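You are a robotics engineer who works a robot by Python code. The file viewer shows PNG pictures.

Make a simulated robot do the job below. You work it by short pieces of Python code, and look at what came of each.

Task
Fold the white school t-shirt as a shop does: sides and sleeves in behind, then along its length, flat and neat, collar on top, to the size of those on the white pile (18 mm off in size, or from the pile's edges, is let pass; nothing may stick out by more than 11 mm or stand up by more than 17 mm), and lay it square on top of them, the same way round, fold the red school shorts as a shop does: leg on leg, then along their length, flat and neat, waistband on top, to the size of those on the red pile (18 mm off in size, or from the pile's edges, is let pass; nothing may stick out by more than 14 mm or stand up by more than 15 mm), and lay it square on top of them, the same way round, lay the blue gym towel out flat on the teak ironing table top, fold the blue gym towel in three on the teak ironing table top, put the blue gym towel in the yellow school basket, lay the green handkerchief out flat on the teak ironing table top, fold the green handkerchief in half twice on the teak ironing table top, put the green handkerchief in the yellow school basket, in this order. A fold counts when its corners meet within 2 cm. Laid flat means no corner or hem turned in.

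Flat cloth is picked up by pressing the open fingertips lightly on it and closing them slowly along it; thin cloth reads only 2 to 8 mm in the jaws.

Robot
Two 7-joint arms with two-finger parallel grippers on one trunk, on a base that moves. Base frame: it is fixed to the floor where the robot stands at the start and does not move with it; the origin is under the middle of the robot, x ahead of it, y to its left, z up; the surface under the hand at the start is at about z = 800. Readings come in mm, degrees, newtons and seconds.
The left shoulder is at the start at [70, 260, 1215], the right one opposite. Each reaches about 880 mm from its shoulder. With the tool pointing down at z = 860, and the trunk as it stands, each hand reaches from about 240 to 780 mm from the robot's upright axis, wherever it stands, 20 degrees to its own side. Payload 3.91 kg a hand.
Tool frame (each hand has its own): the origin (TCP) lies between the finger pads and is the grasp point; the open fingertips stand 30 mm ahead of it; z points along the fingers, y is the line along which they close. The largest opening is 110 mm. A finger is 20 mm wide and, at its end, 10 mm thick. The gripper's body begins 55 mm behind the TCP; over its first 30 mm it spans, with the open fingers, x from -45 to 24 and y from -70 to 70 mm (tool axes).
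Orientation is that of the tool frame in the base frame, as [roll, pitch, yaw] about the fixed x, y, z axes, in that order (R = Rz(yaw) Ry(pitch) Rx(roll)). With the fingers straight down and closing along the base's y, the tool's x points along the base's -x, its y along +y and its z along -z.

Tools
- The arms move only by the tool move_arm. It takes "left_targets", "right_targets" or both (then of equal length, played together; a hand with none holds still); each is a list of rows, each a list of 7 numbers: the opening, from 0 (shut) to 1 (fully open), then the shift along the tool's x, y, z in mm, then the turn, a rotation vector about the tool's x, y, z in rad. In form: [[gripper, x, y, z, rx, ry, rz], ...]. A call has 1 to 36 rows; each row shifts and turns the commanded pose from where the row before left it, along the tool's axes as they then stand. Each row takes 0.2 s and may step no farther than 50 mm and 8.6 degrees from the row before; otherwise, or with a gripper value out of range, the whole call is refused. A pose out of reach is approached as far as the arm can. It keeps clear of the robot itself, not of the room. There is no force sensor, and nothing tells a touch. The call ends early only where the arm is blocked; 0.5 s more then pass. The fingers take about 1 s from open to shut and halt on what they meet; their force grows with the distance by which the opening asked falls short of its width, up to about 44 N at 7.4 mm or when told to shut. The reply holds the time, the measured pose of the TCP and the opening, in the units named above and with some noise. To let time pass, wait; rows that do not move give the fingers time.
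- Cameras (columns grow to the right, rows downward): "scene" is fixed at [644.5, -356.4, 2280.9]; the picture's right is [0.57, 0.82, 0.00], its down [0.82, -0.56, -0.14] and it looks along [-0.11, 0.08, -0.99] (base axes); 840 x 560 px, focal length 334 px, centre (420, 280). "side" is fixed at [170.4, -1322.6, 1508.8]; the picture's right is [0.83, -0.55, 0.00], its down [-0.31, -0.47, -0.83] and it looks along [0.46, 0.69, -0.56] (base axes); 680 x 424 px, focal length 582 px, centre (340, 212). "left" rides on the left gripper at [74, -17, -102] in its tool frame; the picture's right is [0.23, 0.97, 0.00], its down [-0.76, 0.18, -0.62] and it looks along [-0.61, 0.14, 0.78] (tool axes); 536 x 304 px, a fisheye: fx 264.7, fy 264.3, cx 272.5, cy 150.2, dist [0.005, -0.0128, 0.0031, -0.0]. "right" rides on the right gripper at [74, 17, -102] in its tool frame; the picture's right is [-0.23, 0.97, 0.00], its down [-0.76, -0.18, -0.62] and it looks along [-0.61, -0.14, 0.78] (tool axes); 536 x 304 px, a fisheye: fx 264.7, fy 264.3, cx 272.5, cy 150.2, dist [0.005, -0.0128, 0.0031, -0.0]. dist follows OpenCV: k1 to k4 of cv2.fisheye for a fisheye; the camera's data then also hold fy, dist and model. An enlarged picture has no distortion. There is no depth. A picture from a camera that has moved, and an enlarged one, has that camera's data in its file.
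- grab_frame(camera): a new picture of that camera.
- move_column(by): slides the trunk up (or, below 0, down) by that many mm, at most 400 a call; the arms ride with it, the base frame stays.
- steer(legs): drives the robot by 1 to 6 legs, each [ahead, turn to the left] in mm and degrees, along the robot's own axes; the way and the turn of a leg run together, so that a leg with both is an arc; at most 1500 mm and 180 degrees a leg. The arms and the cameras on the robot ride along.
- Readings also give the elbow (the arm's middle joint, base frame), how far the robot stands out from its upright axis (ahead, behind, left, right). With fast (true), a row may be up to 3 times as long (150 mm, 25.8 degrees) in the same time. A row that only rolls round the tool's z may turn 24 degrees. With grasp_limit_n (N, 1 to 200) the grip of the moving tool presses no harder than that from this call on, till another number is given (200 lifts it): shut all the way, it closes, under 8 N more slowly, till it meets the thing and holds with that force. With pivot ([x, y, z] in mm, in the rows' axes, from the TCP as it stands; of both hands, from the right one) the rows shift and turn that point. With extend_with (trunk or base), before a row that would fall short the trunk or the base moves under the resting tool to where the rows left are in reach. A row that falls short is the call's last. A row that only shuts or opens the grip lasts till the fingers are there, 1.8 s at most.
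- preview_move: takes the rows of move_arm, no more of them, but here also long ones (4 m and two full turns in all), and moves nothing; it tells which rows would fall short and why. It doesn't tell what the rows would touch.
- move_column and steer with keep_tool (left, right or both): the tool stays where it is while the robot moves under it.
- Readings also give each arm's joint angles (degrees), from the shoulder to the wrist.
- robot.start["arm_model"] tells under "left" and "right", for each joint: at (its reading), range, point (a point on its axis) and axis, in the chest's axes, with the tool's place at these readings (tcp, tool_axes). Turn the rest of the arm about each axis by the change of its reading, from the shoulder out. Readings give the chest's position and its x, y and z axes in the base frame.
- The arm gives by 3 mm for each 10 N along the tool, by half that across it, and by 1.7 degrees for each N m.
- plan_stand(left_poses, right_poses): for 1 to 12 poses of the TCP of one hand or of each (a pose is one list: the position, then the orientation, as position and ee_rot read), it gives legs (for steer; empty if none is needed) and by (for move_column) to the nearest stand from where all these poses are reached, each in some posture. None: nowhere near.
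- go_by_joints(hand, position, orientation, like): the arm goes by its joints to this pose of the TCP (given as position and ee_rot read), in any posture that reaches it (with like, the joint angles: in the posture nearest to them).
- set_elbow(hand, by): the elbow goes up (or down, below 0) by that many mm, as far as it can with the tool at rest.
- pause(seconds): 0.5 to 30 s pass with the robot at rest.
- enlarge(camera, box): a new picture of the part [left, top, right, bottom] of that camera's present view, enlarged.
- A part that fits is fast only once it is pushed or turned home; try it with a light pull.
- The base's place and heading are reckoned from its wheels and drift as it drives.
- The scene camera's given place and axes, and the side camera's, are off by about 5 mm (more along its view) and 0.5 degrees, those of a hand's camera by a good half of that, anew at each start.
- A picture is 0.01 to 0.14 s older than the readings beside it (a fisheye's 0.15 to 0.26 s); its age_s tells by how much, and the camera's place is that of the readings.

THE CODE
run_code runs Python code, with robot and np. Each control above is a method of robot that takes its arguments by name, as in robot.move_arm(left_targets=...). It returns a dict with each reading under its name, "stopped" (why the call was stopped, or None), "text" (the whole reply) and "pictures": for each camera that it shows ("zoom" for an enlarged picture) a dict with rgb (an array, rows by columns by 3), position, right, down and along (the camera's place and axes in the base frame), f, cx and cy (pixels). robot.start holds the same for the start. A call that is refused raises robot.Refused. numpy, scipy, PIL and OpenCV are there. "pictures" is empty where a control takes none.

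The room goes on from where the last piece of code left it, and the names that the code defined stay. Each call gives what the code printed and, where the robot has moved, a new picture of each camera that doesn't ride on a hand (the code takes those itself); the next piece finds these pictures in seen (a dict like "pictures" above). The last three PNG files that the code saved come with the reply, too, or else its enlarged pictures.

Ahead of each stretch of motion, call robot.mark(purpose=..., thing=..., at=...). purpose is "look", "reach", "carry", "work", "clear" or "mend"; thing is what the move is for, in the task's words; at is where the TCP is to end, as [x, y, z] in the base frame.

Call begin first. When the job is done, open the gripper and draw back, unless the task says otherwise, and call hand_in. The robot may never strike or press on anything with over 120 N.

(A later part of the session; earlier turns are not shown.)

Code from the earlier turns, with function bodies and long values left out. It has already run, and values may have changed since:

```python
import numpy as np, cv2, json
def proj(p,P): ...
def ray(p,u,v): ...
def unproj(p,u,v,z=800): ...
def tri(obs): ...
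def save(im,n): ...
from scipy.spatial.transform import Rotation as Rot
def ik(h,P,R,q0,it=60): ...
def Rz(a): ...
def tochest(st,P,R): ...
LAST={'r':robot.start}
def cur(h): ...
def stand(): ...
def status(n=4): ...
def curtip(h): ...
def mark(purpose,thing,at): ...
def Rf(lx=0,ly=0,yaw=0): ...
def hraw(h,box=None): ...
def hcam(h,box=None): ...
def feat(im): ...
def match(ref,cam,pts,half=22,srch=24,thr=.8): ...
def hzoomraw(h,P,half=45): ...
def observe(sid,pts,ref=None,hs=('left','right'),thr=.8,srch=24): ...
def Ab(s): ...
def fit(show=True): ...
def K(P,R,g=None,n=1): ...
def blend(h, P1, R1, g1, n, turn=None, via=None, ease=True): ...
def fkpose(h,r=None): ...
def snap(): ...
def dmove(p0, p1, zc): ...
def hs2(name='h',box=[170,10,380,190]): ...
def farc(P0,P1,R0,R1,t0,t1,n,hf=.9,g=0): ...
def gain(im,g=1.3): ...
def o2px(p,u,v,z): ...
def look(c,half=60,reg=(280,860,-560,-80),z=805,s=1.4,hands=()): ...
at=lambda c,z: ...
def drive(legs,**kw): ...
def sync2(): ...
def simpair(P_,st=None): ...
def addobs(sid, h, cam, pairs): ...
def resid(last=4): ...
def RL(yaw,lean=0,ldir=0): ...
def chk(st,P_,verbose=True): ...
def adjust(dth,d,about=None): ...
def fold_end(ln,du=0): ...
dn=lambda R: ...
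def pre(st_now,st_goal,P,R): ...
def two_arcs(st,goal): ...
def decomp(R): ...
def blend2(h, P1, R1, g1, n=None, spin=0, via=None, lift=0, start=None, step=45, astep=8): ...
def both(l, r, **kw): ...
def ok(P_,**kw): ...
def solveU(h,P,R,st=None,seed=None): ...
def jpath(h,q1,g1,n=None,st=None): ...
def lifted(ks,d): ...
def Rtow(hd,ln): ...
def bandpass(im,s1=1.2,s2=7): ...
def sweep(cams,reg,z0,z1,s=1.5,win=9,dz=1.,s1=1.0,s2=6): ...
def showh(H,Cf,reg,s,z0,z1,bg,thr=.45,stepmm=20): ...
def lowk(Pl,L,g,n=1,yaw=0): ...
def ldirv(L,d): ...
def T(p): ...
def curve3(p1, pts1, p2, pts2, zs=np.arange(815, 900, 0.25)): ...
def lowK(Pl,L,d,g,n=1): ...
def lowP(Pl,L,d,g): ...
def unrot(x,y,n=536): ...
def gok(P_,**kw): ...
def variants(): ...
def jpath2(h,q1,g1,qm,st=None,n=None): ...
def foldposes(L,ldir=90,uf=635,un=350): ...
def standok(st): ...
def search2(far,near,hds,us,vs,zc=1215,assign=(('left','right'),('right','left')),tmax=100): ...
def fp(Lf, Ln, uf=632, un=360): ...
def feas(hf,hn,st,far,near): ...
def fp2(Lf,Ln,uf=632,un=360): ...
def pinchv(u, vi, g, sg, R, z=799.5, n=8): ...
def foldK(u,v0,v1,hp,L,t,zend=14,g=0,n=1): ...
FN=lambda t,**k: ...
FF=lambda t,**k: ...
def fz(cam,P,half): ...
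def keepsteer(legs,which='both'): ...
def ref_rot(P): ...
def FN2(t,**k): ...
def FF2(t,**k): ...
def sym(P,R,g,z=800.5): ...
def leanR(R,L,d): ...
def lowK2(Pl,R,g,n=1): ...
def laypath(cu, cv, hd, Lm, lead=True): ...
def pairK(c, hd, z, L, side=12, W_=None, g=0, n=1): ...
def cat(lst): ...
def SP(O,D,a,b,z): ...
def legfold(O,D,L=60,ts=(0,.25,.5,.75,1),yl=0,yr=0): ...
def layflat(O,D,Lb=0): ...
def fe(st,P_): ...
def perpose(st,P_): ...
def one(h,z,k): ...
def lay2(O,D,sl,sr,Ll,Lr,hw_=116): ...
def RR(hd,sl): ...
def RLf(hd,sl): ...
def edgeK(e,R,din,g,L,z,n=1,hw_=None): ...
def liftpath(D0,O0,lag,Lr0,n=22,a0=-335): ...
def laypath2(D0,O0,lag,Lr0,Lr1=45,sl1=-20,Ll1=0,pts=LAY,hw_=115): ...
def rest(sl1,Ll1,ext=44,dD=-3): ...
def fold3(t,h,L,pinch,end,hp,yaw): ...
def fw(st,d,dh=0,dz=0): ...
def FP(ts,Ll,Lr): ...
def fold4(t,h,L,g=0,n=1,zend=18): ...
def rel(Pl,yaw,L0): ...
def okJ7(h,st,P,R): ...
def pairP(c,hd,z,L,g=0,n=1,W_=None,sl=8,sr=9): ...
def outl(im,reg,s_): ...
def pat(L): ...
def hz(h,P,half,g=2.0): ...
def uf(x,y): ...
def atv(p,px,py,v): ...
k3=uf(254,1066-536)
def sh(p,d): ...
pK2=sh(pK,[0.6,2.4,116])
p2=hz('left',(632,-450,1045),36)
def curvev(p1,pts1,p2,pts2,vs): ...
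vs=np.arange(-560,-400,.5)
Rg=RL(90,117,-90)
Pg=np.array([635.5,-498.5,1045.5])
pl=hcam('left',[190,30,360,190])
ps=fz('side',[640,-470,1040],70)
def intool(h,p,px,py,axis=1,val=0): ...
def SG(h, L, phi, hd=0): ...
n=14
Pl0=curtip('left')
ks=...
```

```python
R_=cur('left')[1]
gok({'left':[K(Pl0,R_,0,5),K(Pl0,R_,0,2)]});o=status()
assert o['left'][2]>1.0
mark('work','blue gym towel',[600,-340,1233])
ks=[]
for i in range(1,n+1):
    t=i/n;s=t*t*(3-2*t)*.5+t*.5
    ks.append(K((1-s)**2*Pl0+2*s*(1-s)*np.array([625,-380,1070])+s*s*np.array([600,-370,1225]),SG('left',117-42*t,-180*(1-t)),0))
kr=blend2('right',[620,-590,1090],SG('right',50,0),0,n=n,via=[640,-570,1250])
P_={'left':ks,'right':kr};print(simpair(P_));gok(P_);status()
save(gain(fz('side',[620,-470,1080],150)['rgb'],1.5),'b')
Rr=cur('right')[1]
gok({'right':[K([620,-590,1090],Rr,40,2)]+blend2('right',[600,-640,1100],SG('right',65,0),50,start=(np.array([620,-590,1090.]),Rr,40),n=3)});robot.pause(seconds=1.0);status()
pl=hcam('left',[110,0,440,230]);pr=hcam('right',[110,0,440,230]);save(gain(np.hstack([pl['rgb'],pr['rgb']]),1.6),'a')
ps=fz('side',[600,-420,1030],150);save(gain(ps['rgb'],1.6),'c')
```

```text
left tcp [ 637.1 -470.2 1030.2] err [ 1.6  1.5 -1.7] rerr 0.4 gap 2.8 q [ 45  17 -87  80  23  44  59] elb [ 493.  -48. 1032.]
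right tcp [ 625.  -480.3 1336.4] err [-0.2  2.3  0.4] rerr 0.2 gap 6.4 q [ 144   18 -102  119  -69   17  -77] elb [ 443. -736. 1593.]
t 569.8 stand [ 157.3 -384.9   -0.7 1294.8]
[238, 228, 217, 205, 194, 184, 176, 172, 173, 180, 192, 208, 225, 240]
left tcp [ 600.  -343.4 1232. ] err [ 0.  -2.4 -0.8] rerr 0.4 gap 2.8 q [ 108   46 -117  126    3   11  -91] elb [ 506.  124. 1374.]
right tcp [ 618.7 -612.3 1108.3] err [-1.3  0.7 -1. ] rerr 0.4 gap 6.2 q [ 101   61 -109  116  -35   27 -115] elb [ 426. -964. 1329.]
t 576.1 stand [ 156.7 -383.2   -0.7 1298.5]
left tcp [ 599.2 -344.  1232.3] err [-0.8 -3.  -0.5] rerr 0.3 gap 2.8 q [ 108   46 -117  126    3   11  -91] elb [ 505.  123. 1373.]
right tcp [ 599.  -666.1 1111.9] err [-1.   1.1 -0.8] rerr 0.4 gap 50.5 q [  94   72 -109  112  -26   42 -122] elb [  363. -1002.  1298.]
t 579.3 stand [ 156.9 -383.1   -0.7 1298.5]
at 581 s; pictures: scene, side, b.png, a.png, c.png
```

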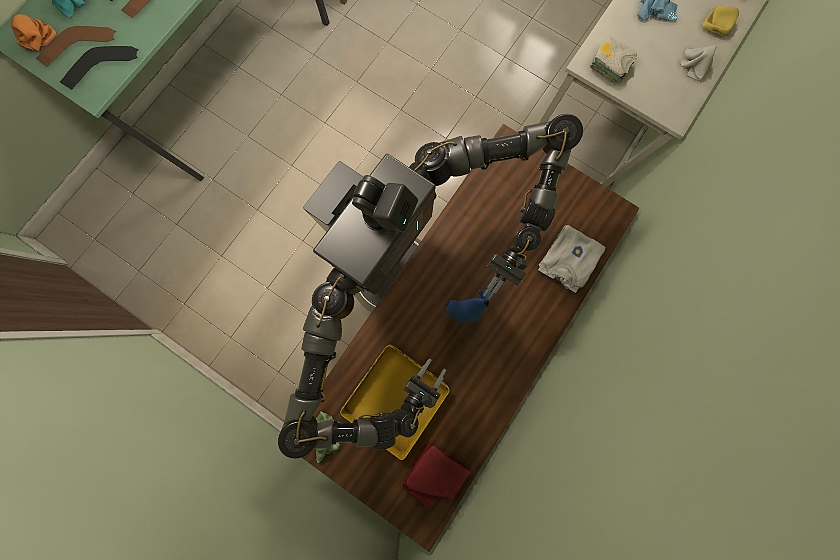

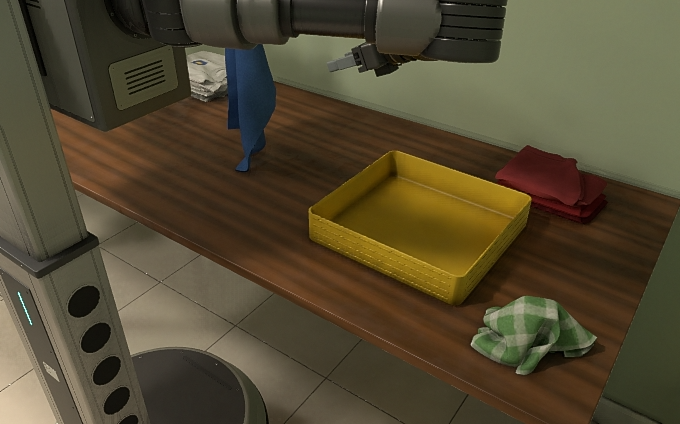

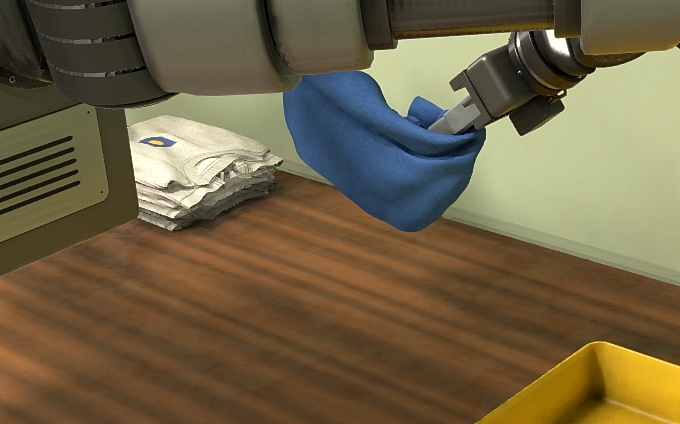

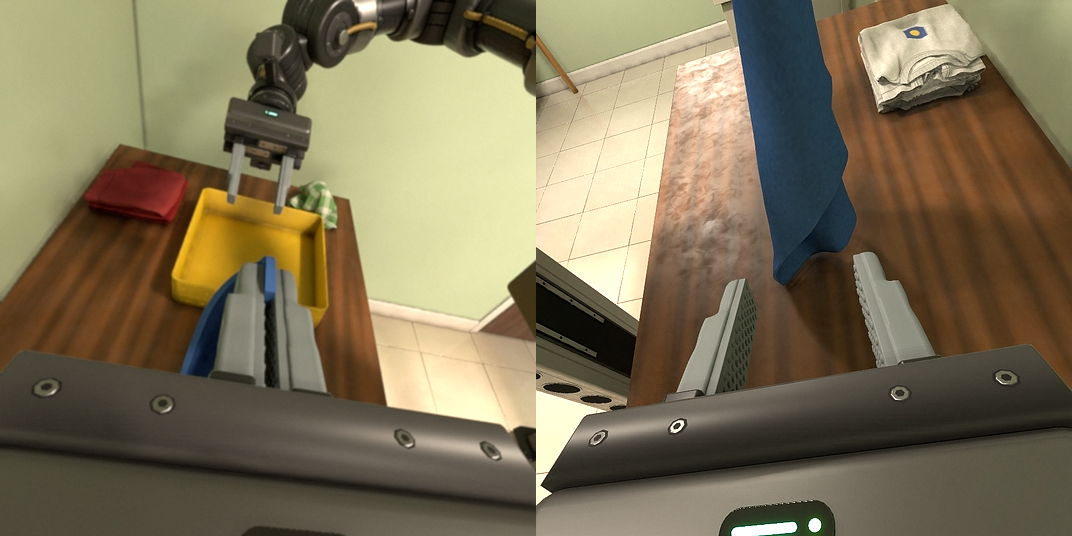

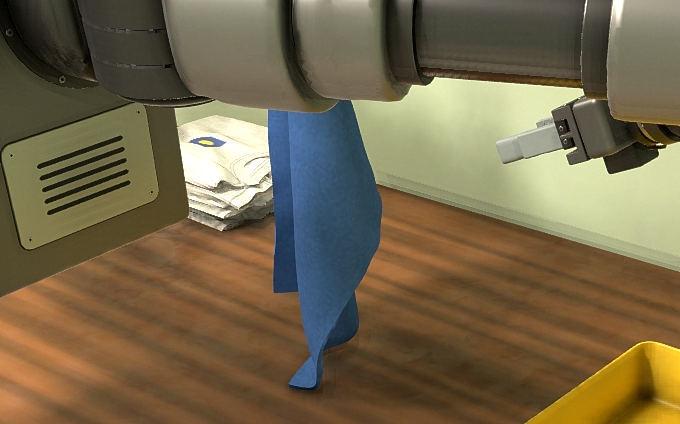

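```python
pc=fz('scene',[590,-390,1000],36);save(gain(pc['rgb'],1.9),'c')
pr=hcam('right',[200,0,370,150]);save(gain(pr['rgb'],2.0),'a')
ps=fz('side',[590,-380,930],80);save(gain(ps['rgb'],1.8),'b')
print(tri([(pr,*proj(pr,[560,-400,800])),(ps,*proj(ps,[560,-400,800]))]))
```

```text
(array([ 560.01, -400.06,  800.07]), [0.005334901285667645, 0.005334901285650377])
at 585 s; pictures: c.png, a.png, b.png
```

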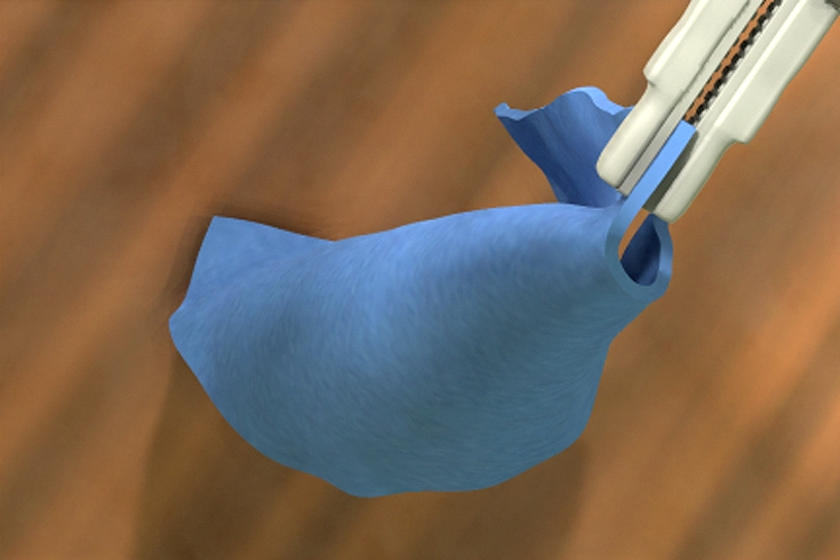

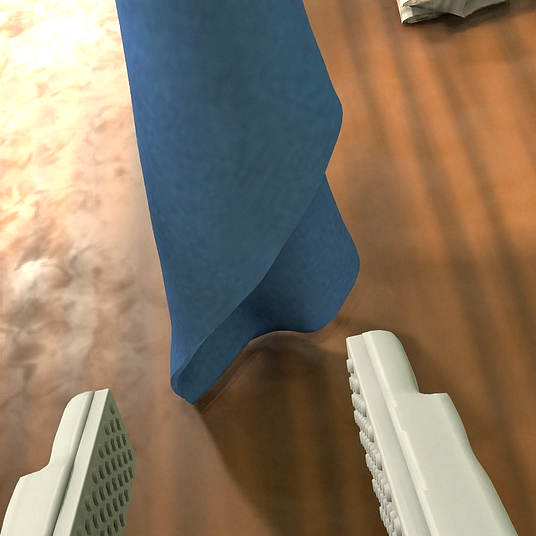

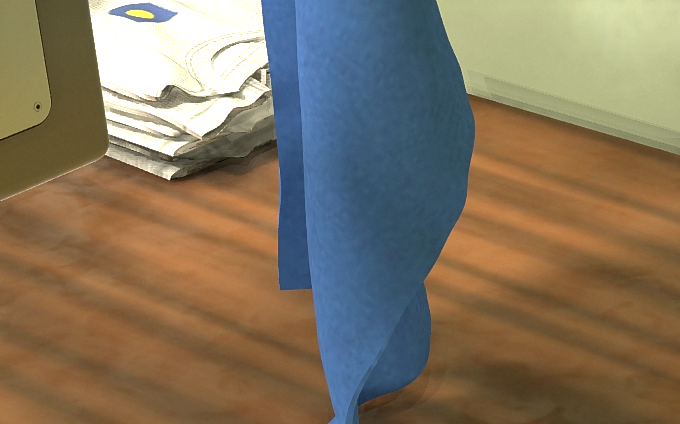

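```python
print('side corner',tri([(ps,280,290),(pc,498,106)]))
ps2=fz('side',[560,-400,830],45);save(gain(ps2['rgb'],1.9),'b')
ps0=fz('side',[600,-420,1030],150)
print('low corner',tri([(ps0,289,385),(pc,215,216)]),tri([(ps0,317,389),(pc,170,322),(pr,190,403)]))
print('bulge',tri([(ps,475,130),(pr,343,115)]))
pl=hcam('left',[170,60,340,230]);save(gain(pl['rgb'],2.0),'a')
print(curtip('left'))
pc2=fz('scene',[600,-360,1150],14);save(gain(pc2['rgb'],1.9),'c')
```

```text
side corner (array([ 593.15, -309.38,  862.25]), [7.829586578388118, 7.82958657838814])
low corner (array([ 526.45, -388.55,  800.26]), [0.12169273816056035, 0.12169273816054231]) (array([ 532.1 , -428.15,  809.08]), [3.4762648125822917, 4.723148667595033, 3.897309686112405])
bulge (array([ 659.95, -410.42,  976.89]), [14.34955936713299, 14.349559367132825])
[ 600. -370. 1225.]
at 586 s; pictures: b.png, a.png, c.png
```

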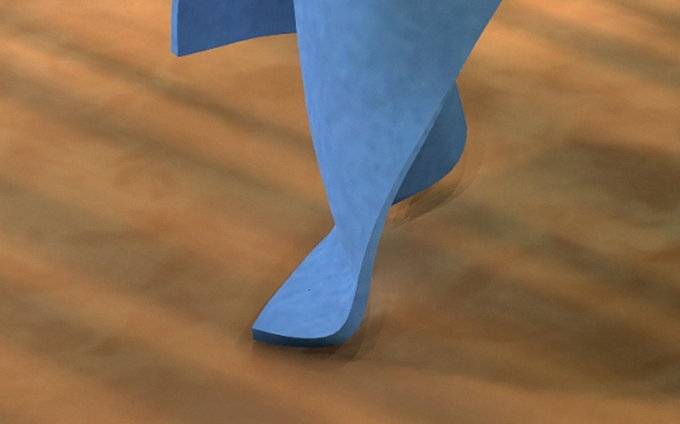

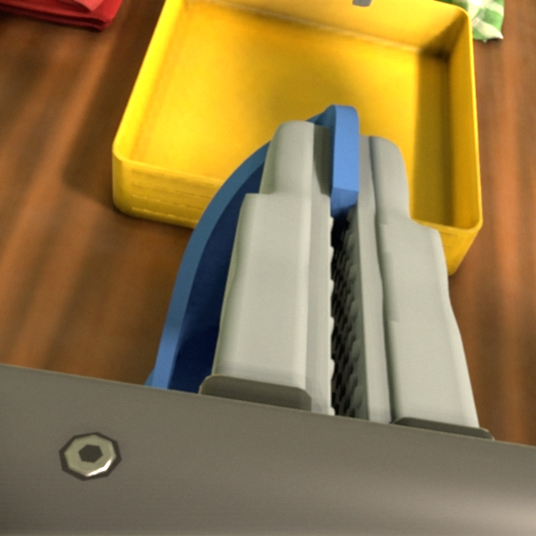

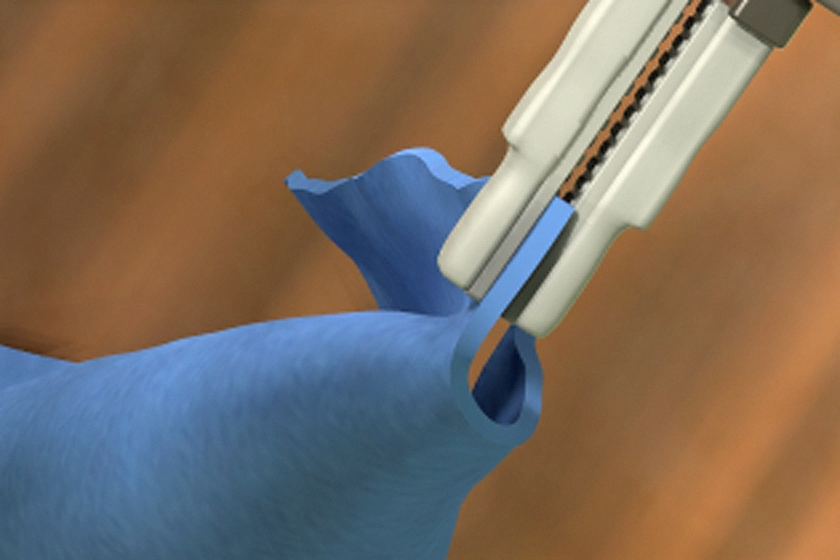

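```python
def simq(h,ks,st=None,q0=None):
    st=st or stand();q=np.radians(LAST['r'][h+'_joint angles']) if q0 is None else q0;out=[]
    for k in ks:
        q,o=ik(h,*tochest(st,k[0],k[1]),q);out.append((o,np.degrees(q).round().astype(int).tolist()))
    return out
def turnL(P1,hd,L,n=16):
    P0=curtip('left');ks=[]
    for i in range(1,n+1):
        t=i/n;s=t*t*(3-2*t)*.5+t*.5
        P=P0+(np.array(P1)-P0)*s;P[2]=P0[2]+(P1[2]-P0[2])*min(1,2.5*t)
        ks.append(K(P,RL(-90+(hd+90)*t,75+(L-75)*t,-90+(hd+90)*t),0))
    return ks
for P1,hd,L in [((780,-290,1285),30,55),((760,-290,1285),20,55),((760,-290,1285),35,45),((740,-300,1285),10,60)]:
    ks=turnL(P1,hd,L);print(P1,hd,L,simq('left',ks)[-1],ok({'left':ks})[0])
for Pp,hd in [((640,-430,1030),45),((620,-410,1030),35),((760,-300,1020),40)]:
    ks=blend2('right',Pp,RL(hd,90,hd),50);print(simq('right',ks)[-1],ok({'right':ks})[0])
```

```text
(780, -290, 1285) 30 55 (True, [146, -16, -137, 98, -65, 8, 39]) True
(760, -290, 1285) 20 55 (True, [149, -11, -134, 109, -60, 0, 38]) True
(760, -290, 1285) 35 45 (True, [147, -14, -136, 94, -64, 20, 37]) True
(740, -300, 1285) 10 60 (True, [153, -10, -134, 120, -56, -13, 40]) True
(True, [46, 41, -103, 124, 46, -20, -146]) True
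(True, [33, 31, -97, 128, 59, -27, -168]) True
(True, [53, 16, -99, 95, 40, -27, -133]) True
at 586 s; pictures: scene, side
```

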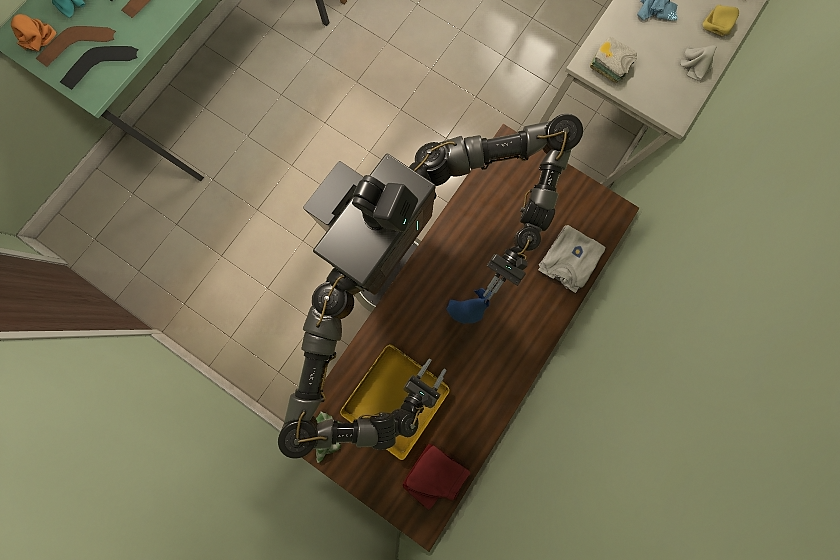

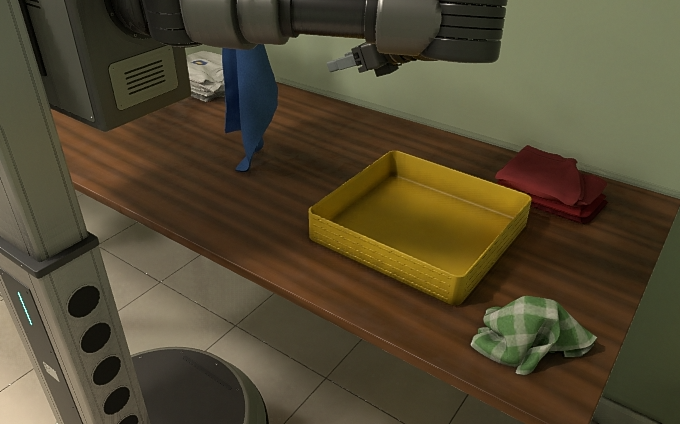

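```python
mark('reach','blue gym towel second corner',[630,-460,1045])
ks=turnL((765,-300,1285),25,55,17);kr=blend2('right',(640,-440,1045),RL(48,88,48),56,n=17)
P_={'left':ks,'right':kr};print(simpair(P_));gok(P_);r=robot.pause(seconds=2.0);LAST['r']=r;status()
pr=hcam('right',[130,0,410,200]);save(gain(pr['rgb'],1.8),'a')
ps=fz('side',[760,-300,1020],130);save(gain(ps['rgb'],1.7),'b')
pc=fz('scene',[765,-300,1050],36);save(gain(pc['rgb'],1.9),'c')
```

```text
[282, 282, 282, 282, 282, 283, 284, 281, 272, 256, 243, 233, 226, 223, 224, 229, 237]
left tcp [ 743.8 -312.  1301.6] err [ 1.1 -1.7 -0.6] rerr 0.4 gap 2.8 q [ 144  -11 -128  102  -71    2   37] elb [ 458. -224. 1580.]
right tcp [ 620.4 -461.6 1045.4] err [ 0.5  0.6 -0.6] rerr 0.2 gap 55.3 q [  52   44 -106  127   41  -21 -140] elb [ 447. -890. 1110.]
t 592.7 stand [ 157.5 -386.    -0.7 1295.6]
at 593 s; pictures: scene, side, a.png, b.png, c.png
```

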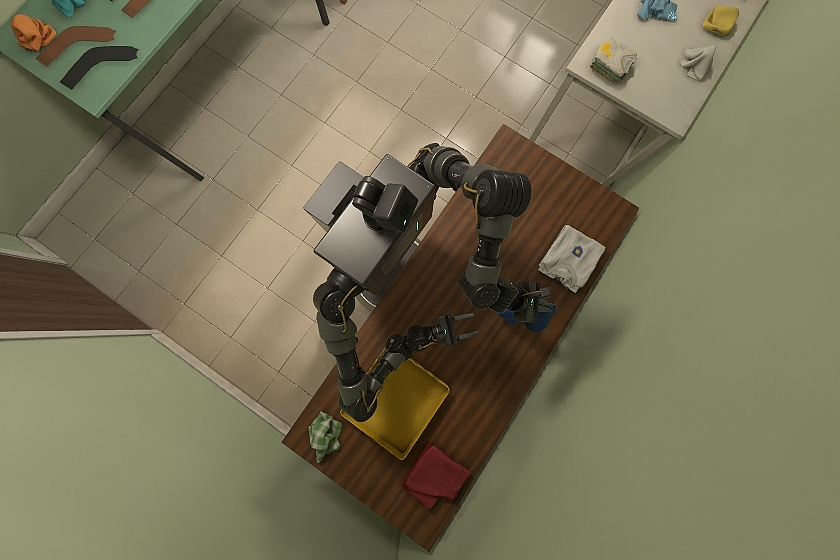

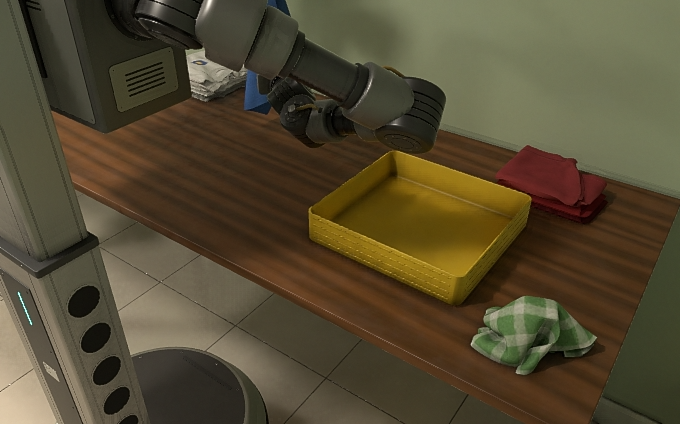

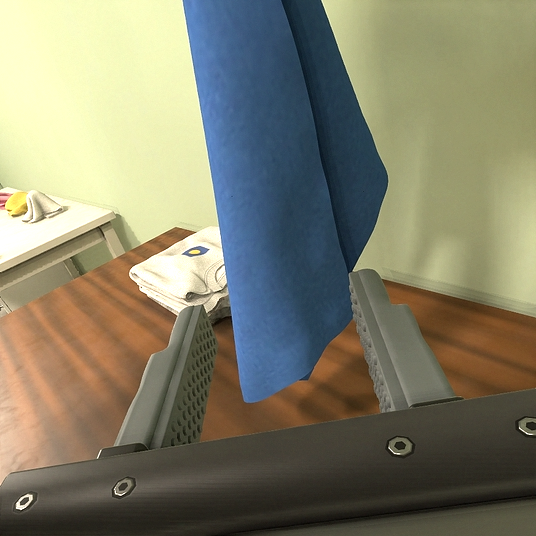

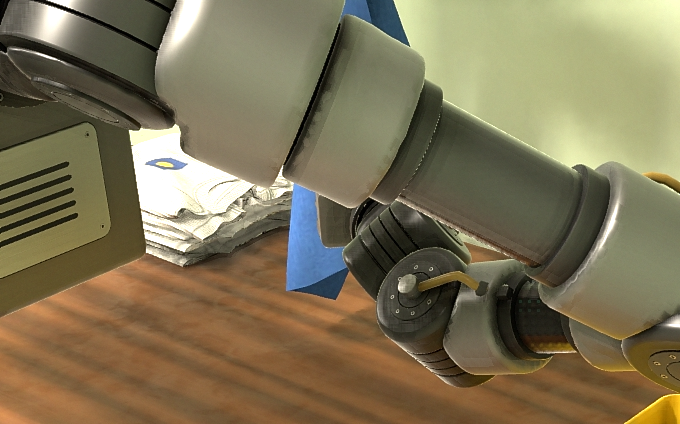

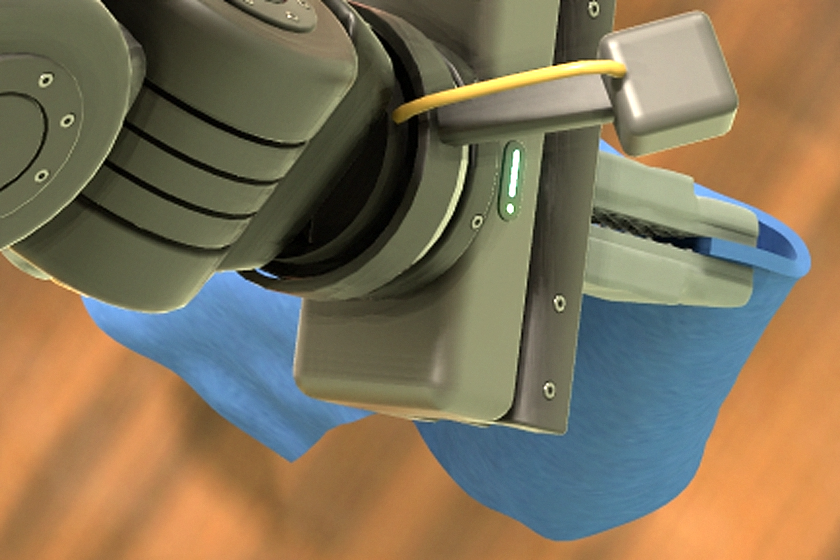

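```python
print('F',tri([(pr,246,402),(ps,287,290)]),tri([(pr,246,402),(pc,85,300)]))
print('K2',tri([(pr,310,372),(pc,292,460)]),tri([(pr,325,345),(pc,292,460)]),tri([(pr,352,320),(pc,292,460)]))
print('K1',tri([(pr,305,380),(ps,336,298)]))
pl=hcam('left',[150,40,400,260]);save(gain(pl['rgb'],2.0),'c')
p2=hz('right',[740,-300,960],40);save(gain(p2['rgb'],2.0),'a')
ps2=fz('side',[740,-300,930],45);save(gain(ps2['rgb'],1.9),'b')
```

```text
F (array([ 682.14, -286.68,  867.76]), [2.153499914064526, 2.1534999140645064]) (array([ 683.84, -333.35,  907.06]), [19.52151770959352, 19.52151770959345])
K2 (array([ 776.26, -324.14,  866.43]), [29.530385173414263, 29.530385173414473]) (array([ 780.53, -332.87,  894.78]), [18.24890057660788, 18.248900576607852]) (array([ 787.53, -344.85,  917.47]), [3.4914716949431104, 3.4914716949430398])
K1 (array([ 764.18, -275.62,  825.68]), [2.747895817216185, 2.7478958172158987])
at 597 s; pictures: c.png, a.png, b.png
```

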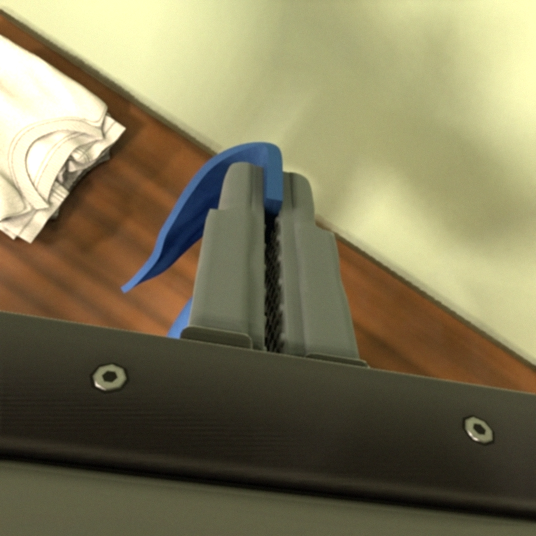

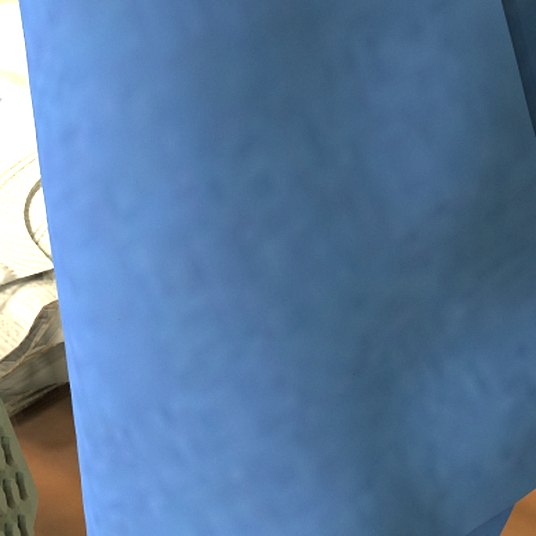

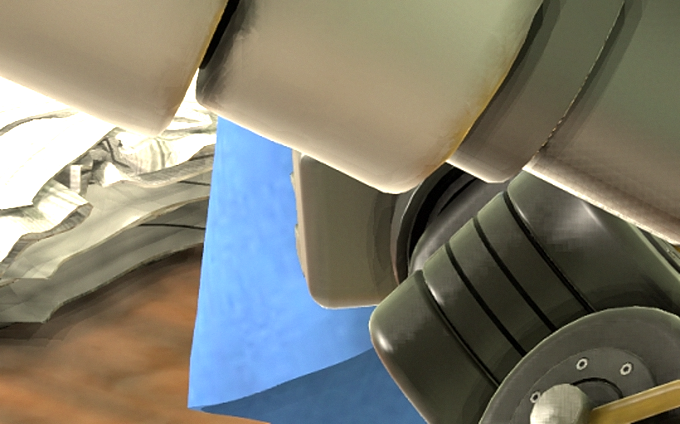

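```python
for z in(960,1000,1040): print(unproj(pl,123,290,z).round(),unproj(pl,200,240,z-20).round())
def turn2(P1,yaw1,L1,ld1,n=24):
    P0=curtip('left');l0,y0=decomp(cur('left')[1]);l1,_=decomp(RL(yaw1,L1,ld1));ks=[]
    for i in range(1,n+1):
        t=i/n;s=t*t*(3-2*t)*.5+t*.5;tl=min(1,1.25*t)
        ks.append(K(P0+(np.array(P1)-P0)*s,Rot.from_rotvec(l0+(l1-l0)*tl).as_matrix()@Rf(0,0,y0+(yaw1-y0)*t),0))
    return ks
print(decomp(cur('left')[1]))
for a in [((610,-350,1285),-150,25,-90),((610,-330,1285),-150,20,-70),((610,-330,1285),-175,25,-80)]:
    ks=turn2(*a);s_=simq('left',ks);print(a,s_[-1],all(x[0] for x in s_),min(x[1][4] for x in s_),ok({'left':ks})[0])
```

```text
[ 767. -215.  960.] [ 857. -243.  940.]
[ 762. -224. 1000.] [ 844. -248.  980.]
[ 756. -232. 1040.] [ 831. -254. 1020.]
(array([ 0.41, -0.87,  0.  ]), np.float64(25.000000000000007))
((610, -350, 1285), -150, 25, -90) (True, [148, 20, -127, 111, -24, 41, -129]) True -69 True
((610, -330, 1285), -150, 20, -70) (True, [152, 18, -127, 115, -30, 37, -131]) True -69 True
((610, -330, 1285), -175, 25, -80) (True, [151, 21, -130, 115, -23, 37, -155]) True -69 True
at 599 s; pictures: scene, side
```

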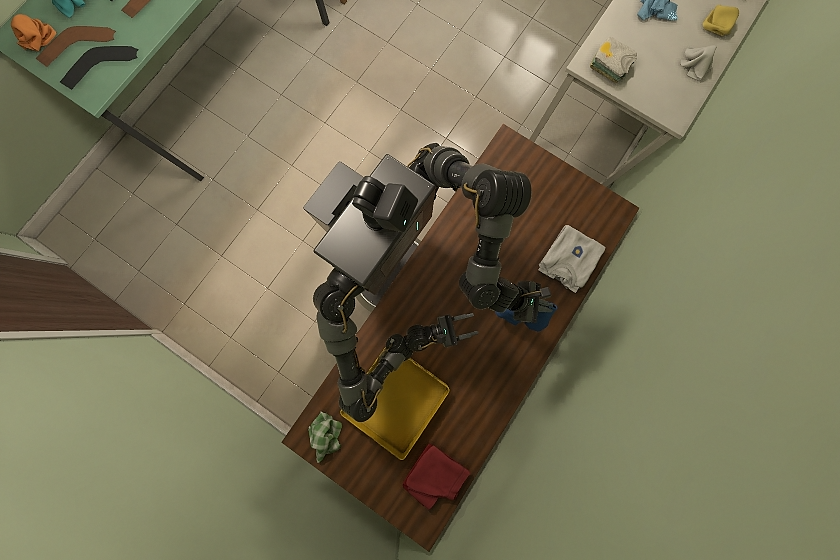

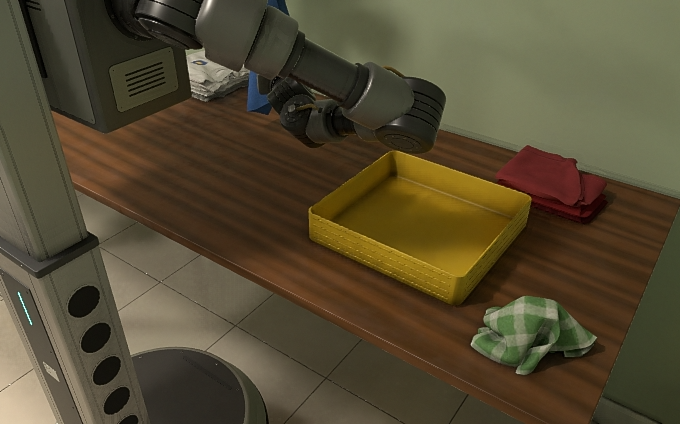

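```python
mark('mend','blue gym towel second corner',[655,-600,1045])
ks=turn2((580,-330,1288),-170,22,-85,26);kr=blend2('right',(640,-570,1045),RL(112,88,112),56,n=26)
P_={'left':ks,'right':kr};print(simpair(P_));gok(P_);r=robot.pause(seconds=2.0);LAST['r']=r;status()
pr=hcam('right',[130,0,410,200]);save(gain(pr['rgb'],1.8),'a')
ps=fz('side',[580,-340,1020],130);save(gain(ps['rgb'],1.7),'b')
pc=fz('scene',[580,-340,1050],36);save(gain(pc['rgb'],1.9),'c')
```

```text
[232, 229, 227, 226, 228, 232, 238, 246, 256, 268, 281, 286, 288, 291, 294, 298, 301, 305, 308, 312, 316, 319, 323, 326, 328, 331]
left tcp [ 579.2 -319.8 1315.4] err [ 0.2 -1.  -0.4] rerr 0.1 gap 2.8 q [ 150   22 -122  117  -31   39 -148] elb [ 425.   -6. 1599.]
right tcp [ 649.3 -595.4 1046.3] err [-2.   2.4  0.3] rerr 0.4 gap 55.3 q [  76   47 -110   80    2   77 -120] elb [ 490. -903. 1214.]
t 611.5 stand [ 157.7 -383.8   -0.7 1297.3]
at 612 s; pictures: scene, side, a.png, b.png, c.png
```

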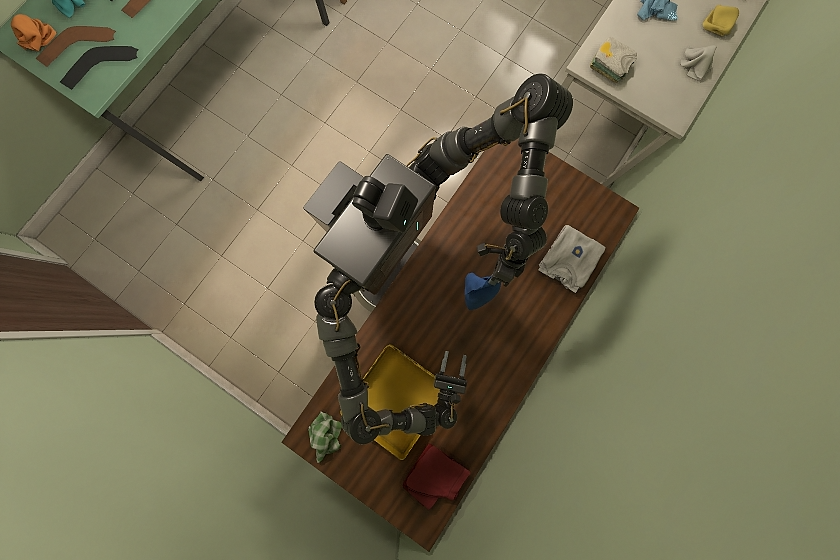

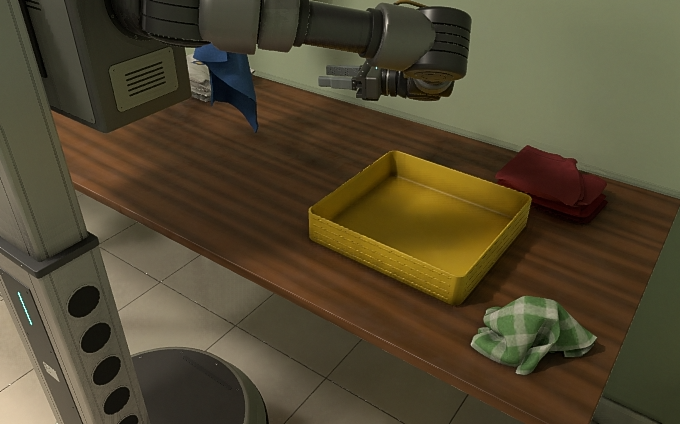

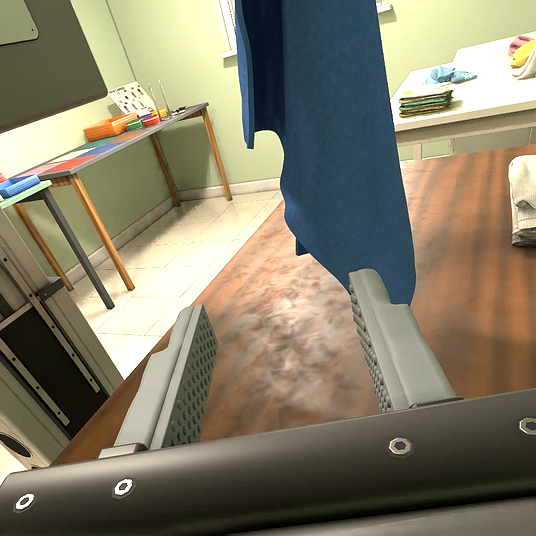

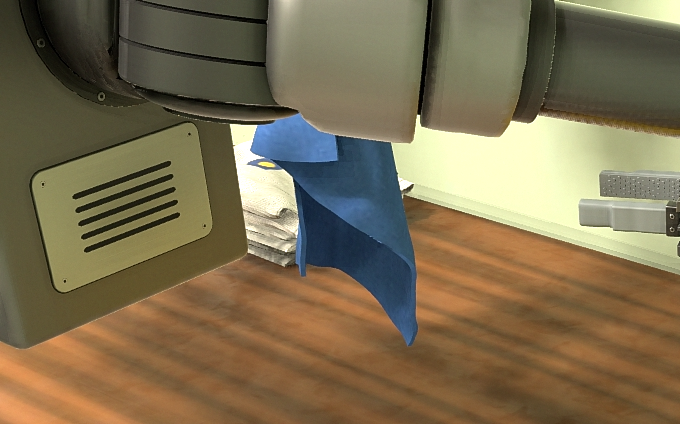

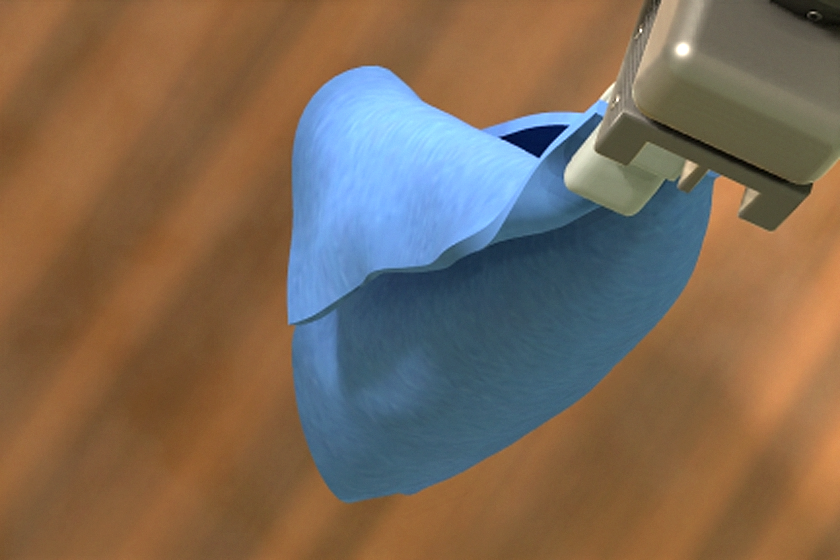

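```python
print('K4',tri([(pr,250,147),(ps,337,160),(pc,289,323)]),tri([(pr,250,147),(ps,337,160)]))
print('K2',tri([(pr,297,255),(ps,303,276)]))
print('fold',tri([(ps,251,152),(pc,345,72)]))
r=robot.pause(seconds=1.5);LAST['r']=r
p2=hz('right',[545,-390,1050],36);save(gain(p2['rgb'],2.4),'a')
ps2=fz('side',[545,-380,1030],45);save(gain(ps2['rgb'],1.9),'b')
pc2=fz('scene',[560,-350,1050],24);save(gain(pc2['rgb'],1.9),'c')
```

```text
K4 (array([ 547.9 , -375.45, 1062.41]), [2.4349639715224813, 2.2018786020423082, 2.8668829022823874]) (array([ 545.82, -376.23, 1062.59]), [1.517264732043662, 1.5172647320439783])
K2 (array([ 541.76, -320.2 ,  944.36]), [0.8633362438302539, 0.8633362438301835])
fold (array([ 522.11, -297.45, 1058.18]), [0.24065409889769887, 0.24065409889767672])
at 617 s; pictures: scene, side, a.png, b.png, c.png
```

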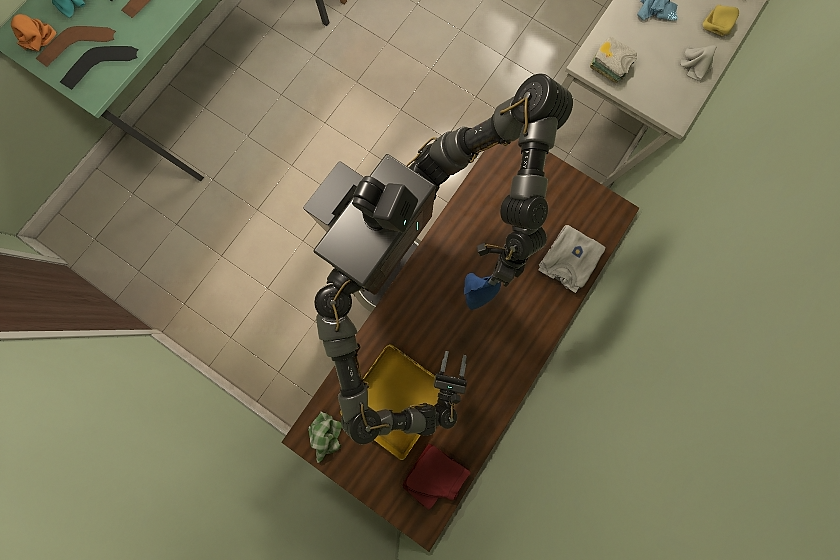

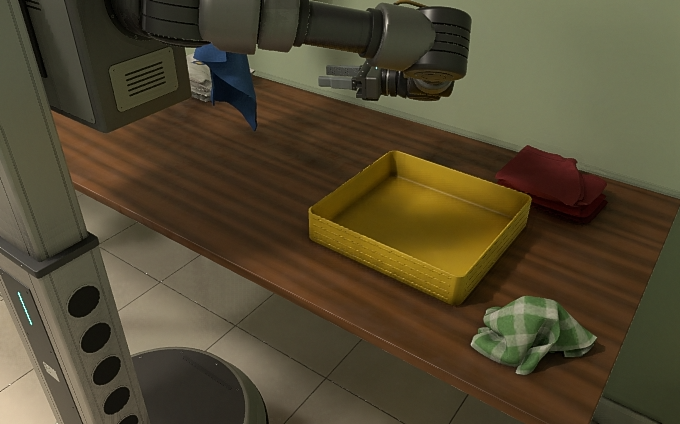

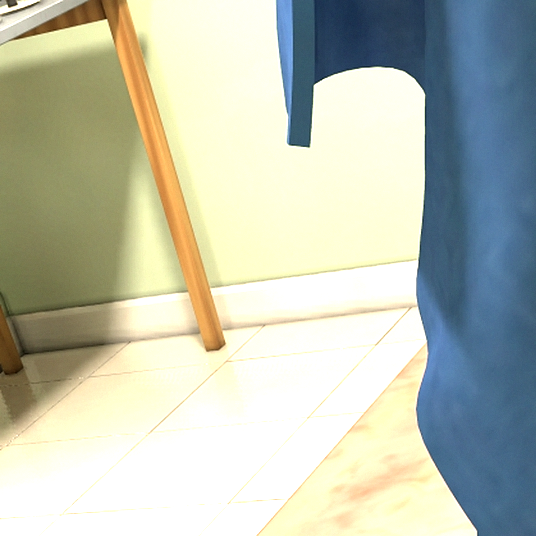

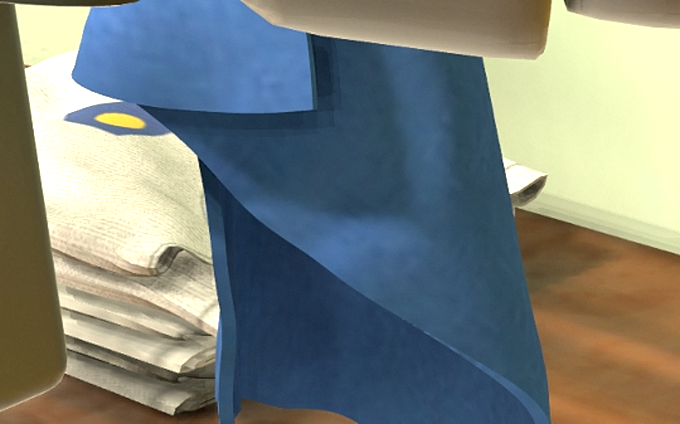

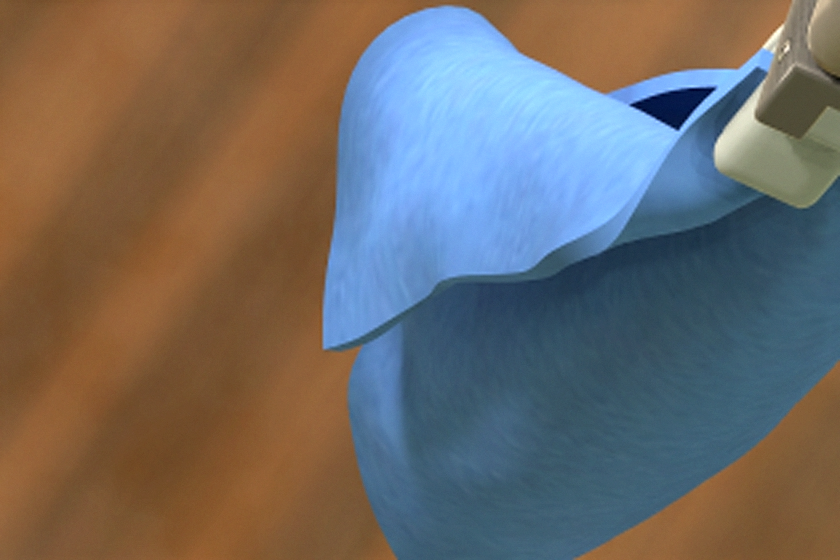

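```python
X,e=tri([(p2,298,146),(ps2,314,110),(pc2,325,349)]);print(X,e,tri([(p2,298,146),(ps2,314,110)]))
print(unproj(pc2,325,349,X[2]),unproj(pc2,337,220,X[2]),unproj(pc2,345,100,X[2]))
K4=tri([(p2,298,146),(ps2,314,110)])[0]
b=112;bd=np.array([np.cos(np.radians(b)),np.sin(np.radians(b)),0])
Rg=RL(b,135,b);Pg=K4+bd*17+[2,0,24]
mark('reach','blue gym towel second corner',Pg-Rg[:,2]*30)
ks=blend2('right',Pg-Rg[:,2]*55,Rg,36,via=(Pg-Rg[:,2]*120))
print(simq('right',ks)[-1]);gok({'right':ks});status()
p3=hcam('right',[190,20,360,180]);im=gain(p3['rgb'],2.0).copy();x,y=proj(p3,K4);cv2.circle(im,(int(x),int(y)),4,(255,0,0),1);save(im,'a')
ps3=fz('side',[555,-390,1030],50);save(gain(ps3['rgb'],1.9),'b')
```

```text
[ 546.16 -374.2  1061.34] [1.41811014984849, 2.194710388034745, 2.0072040668438085] (array([ 544.95, -372.95, 1061.19]), [1.323607486379248, 1.3236074863790472])
[ 547.92 -375.16 1061.34] [ 533.91 -348.68 1061.34] [ 520.19 -324.3  1061.34]
(True, [32, 21, -74, 78, 17, 80, -111])
left tcp [ 579.8 -319.1 1315.8] err [ 0.8 -0.3 -0. ] rerr 0.1 gap 2.8 q [ 150   22 -122  117  -31   39 -148] elb [ 425.   -6. 1599.]
right tcp [ 561.4 -411.7 1024.6] err [-1.7  1.3 -0.5] rerr 0.3 gap 41.8 q [  32   21  -75   78   18   80 -110] elb [ 425. -757.  995.]
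t 619.8 stand [ 157.8 -384.2   -0.7 1297.3]
at 620 s; pictures: scene, side, a.png, b.png
```

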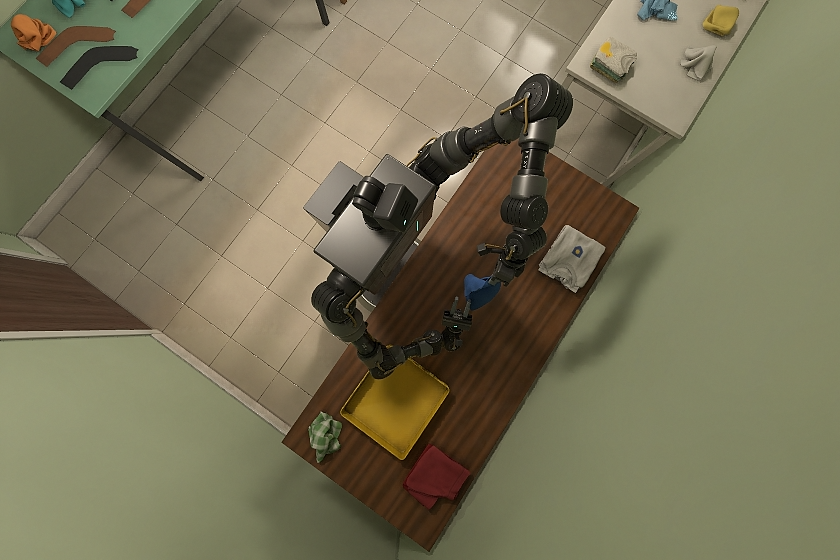

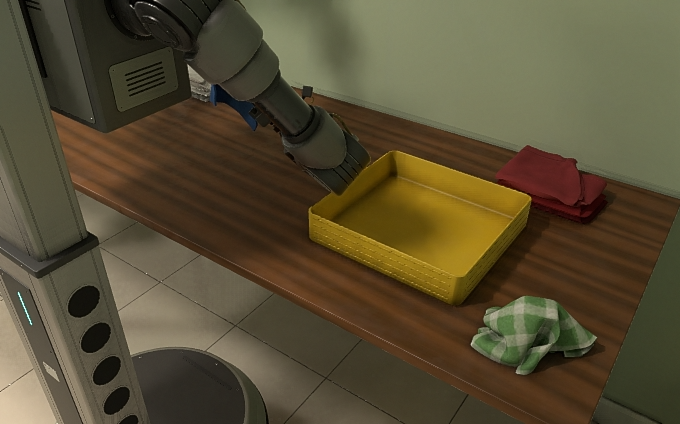

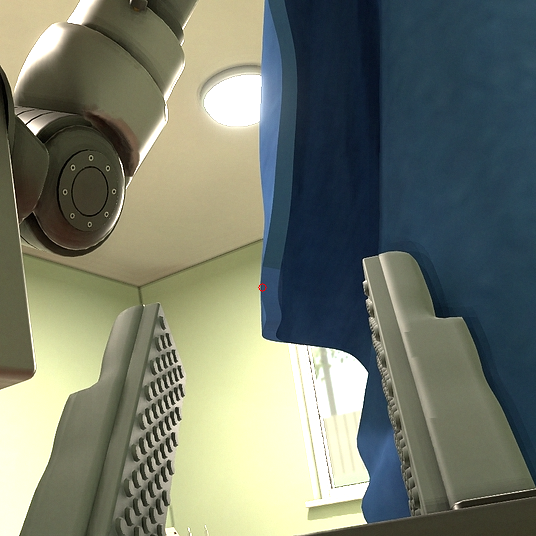

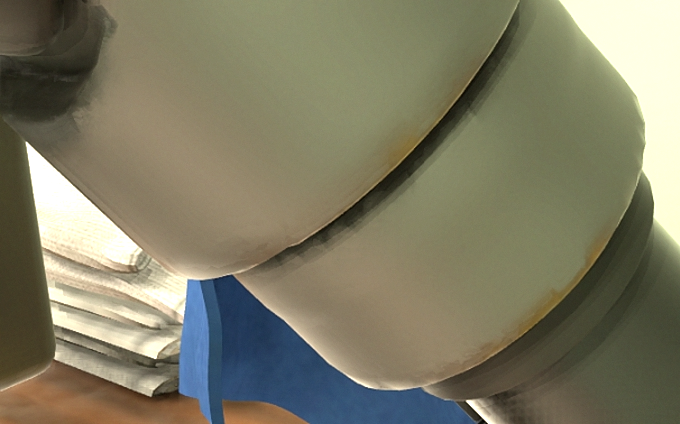

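```python
p4=hz('right',K4,22);save(gain(p4['rgb'],2.6),'c')
X,e=tri([(p2,298,146),(p3,269,266)]);print(X,e)
if np.linalg.norm(X-K4)<10:
    Pg=X+bd*17+[1,0,24]
    gok({'right':[K(Pg-Rg[:,2]*25,Rg,34),K(Pg,Rg,34)]});status()
    p3=hcam('right',[190,20,360,180]);im=gain(p3['rgb'],2.0).copy();x,y=proj(p3,X);cv2.circle(im,(int(x),int(y)),4,(255,0,0),1);save(im,'a')
```

```text
[ 549.49 -378.58 1063.79] [1.1168760478928337, 1.1168760478930055]
left tcp [ 579.8 -318.9 1315.9] err [ 0.8 -0.1  0.1] rerr 0.1 gap 2.8 q [ 150   22 -122  117  -31   39 -148] elb [ 425.   -6. 1599.]
right tcp [ 551.4 -378.1 1066.2] err [-0.6  4.4 -0.4] rerr 0.3 gap 33.3 q [  35   21  -77   86   18   70 -111] elb [ 440. -755. 1002.]
t 622.8 stand [ 157.8 -383.9   -0.7 1297.3]
at 623 s; pictures: scene, side, c.png, a.png
```

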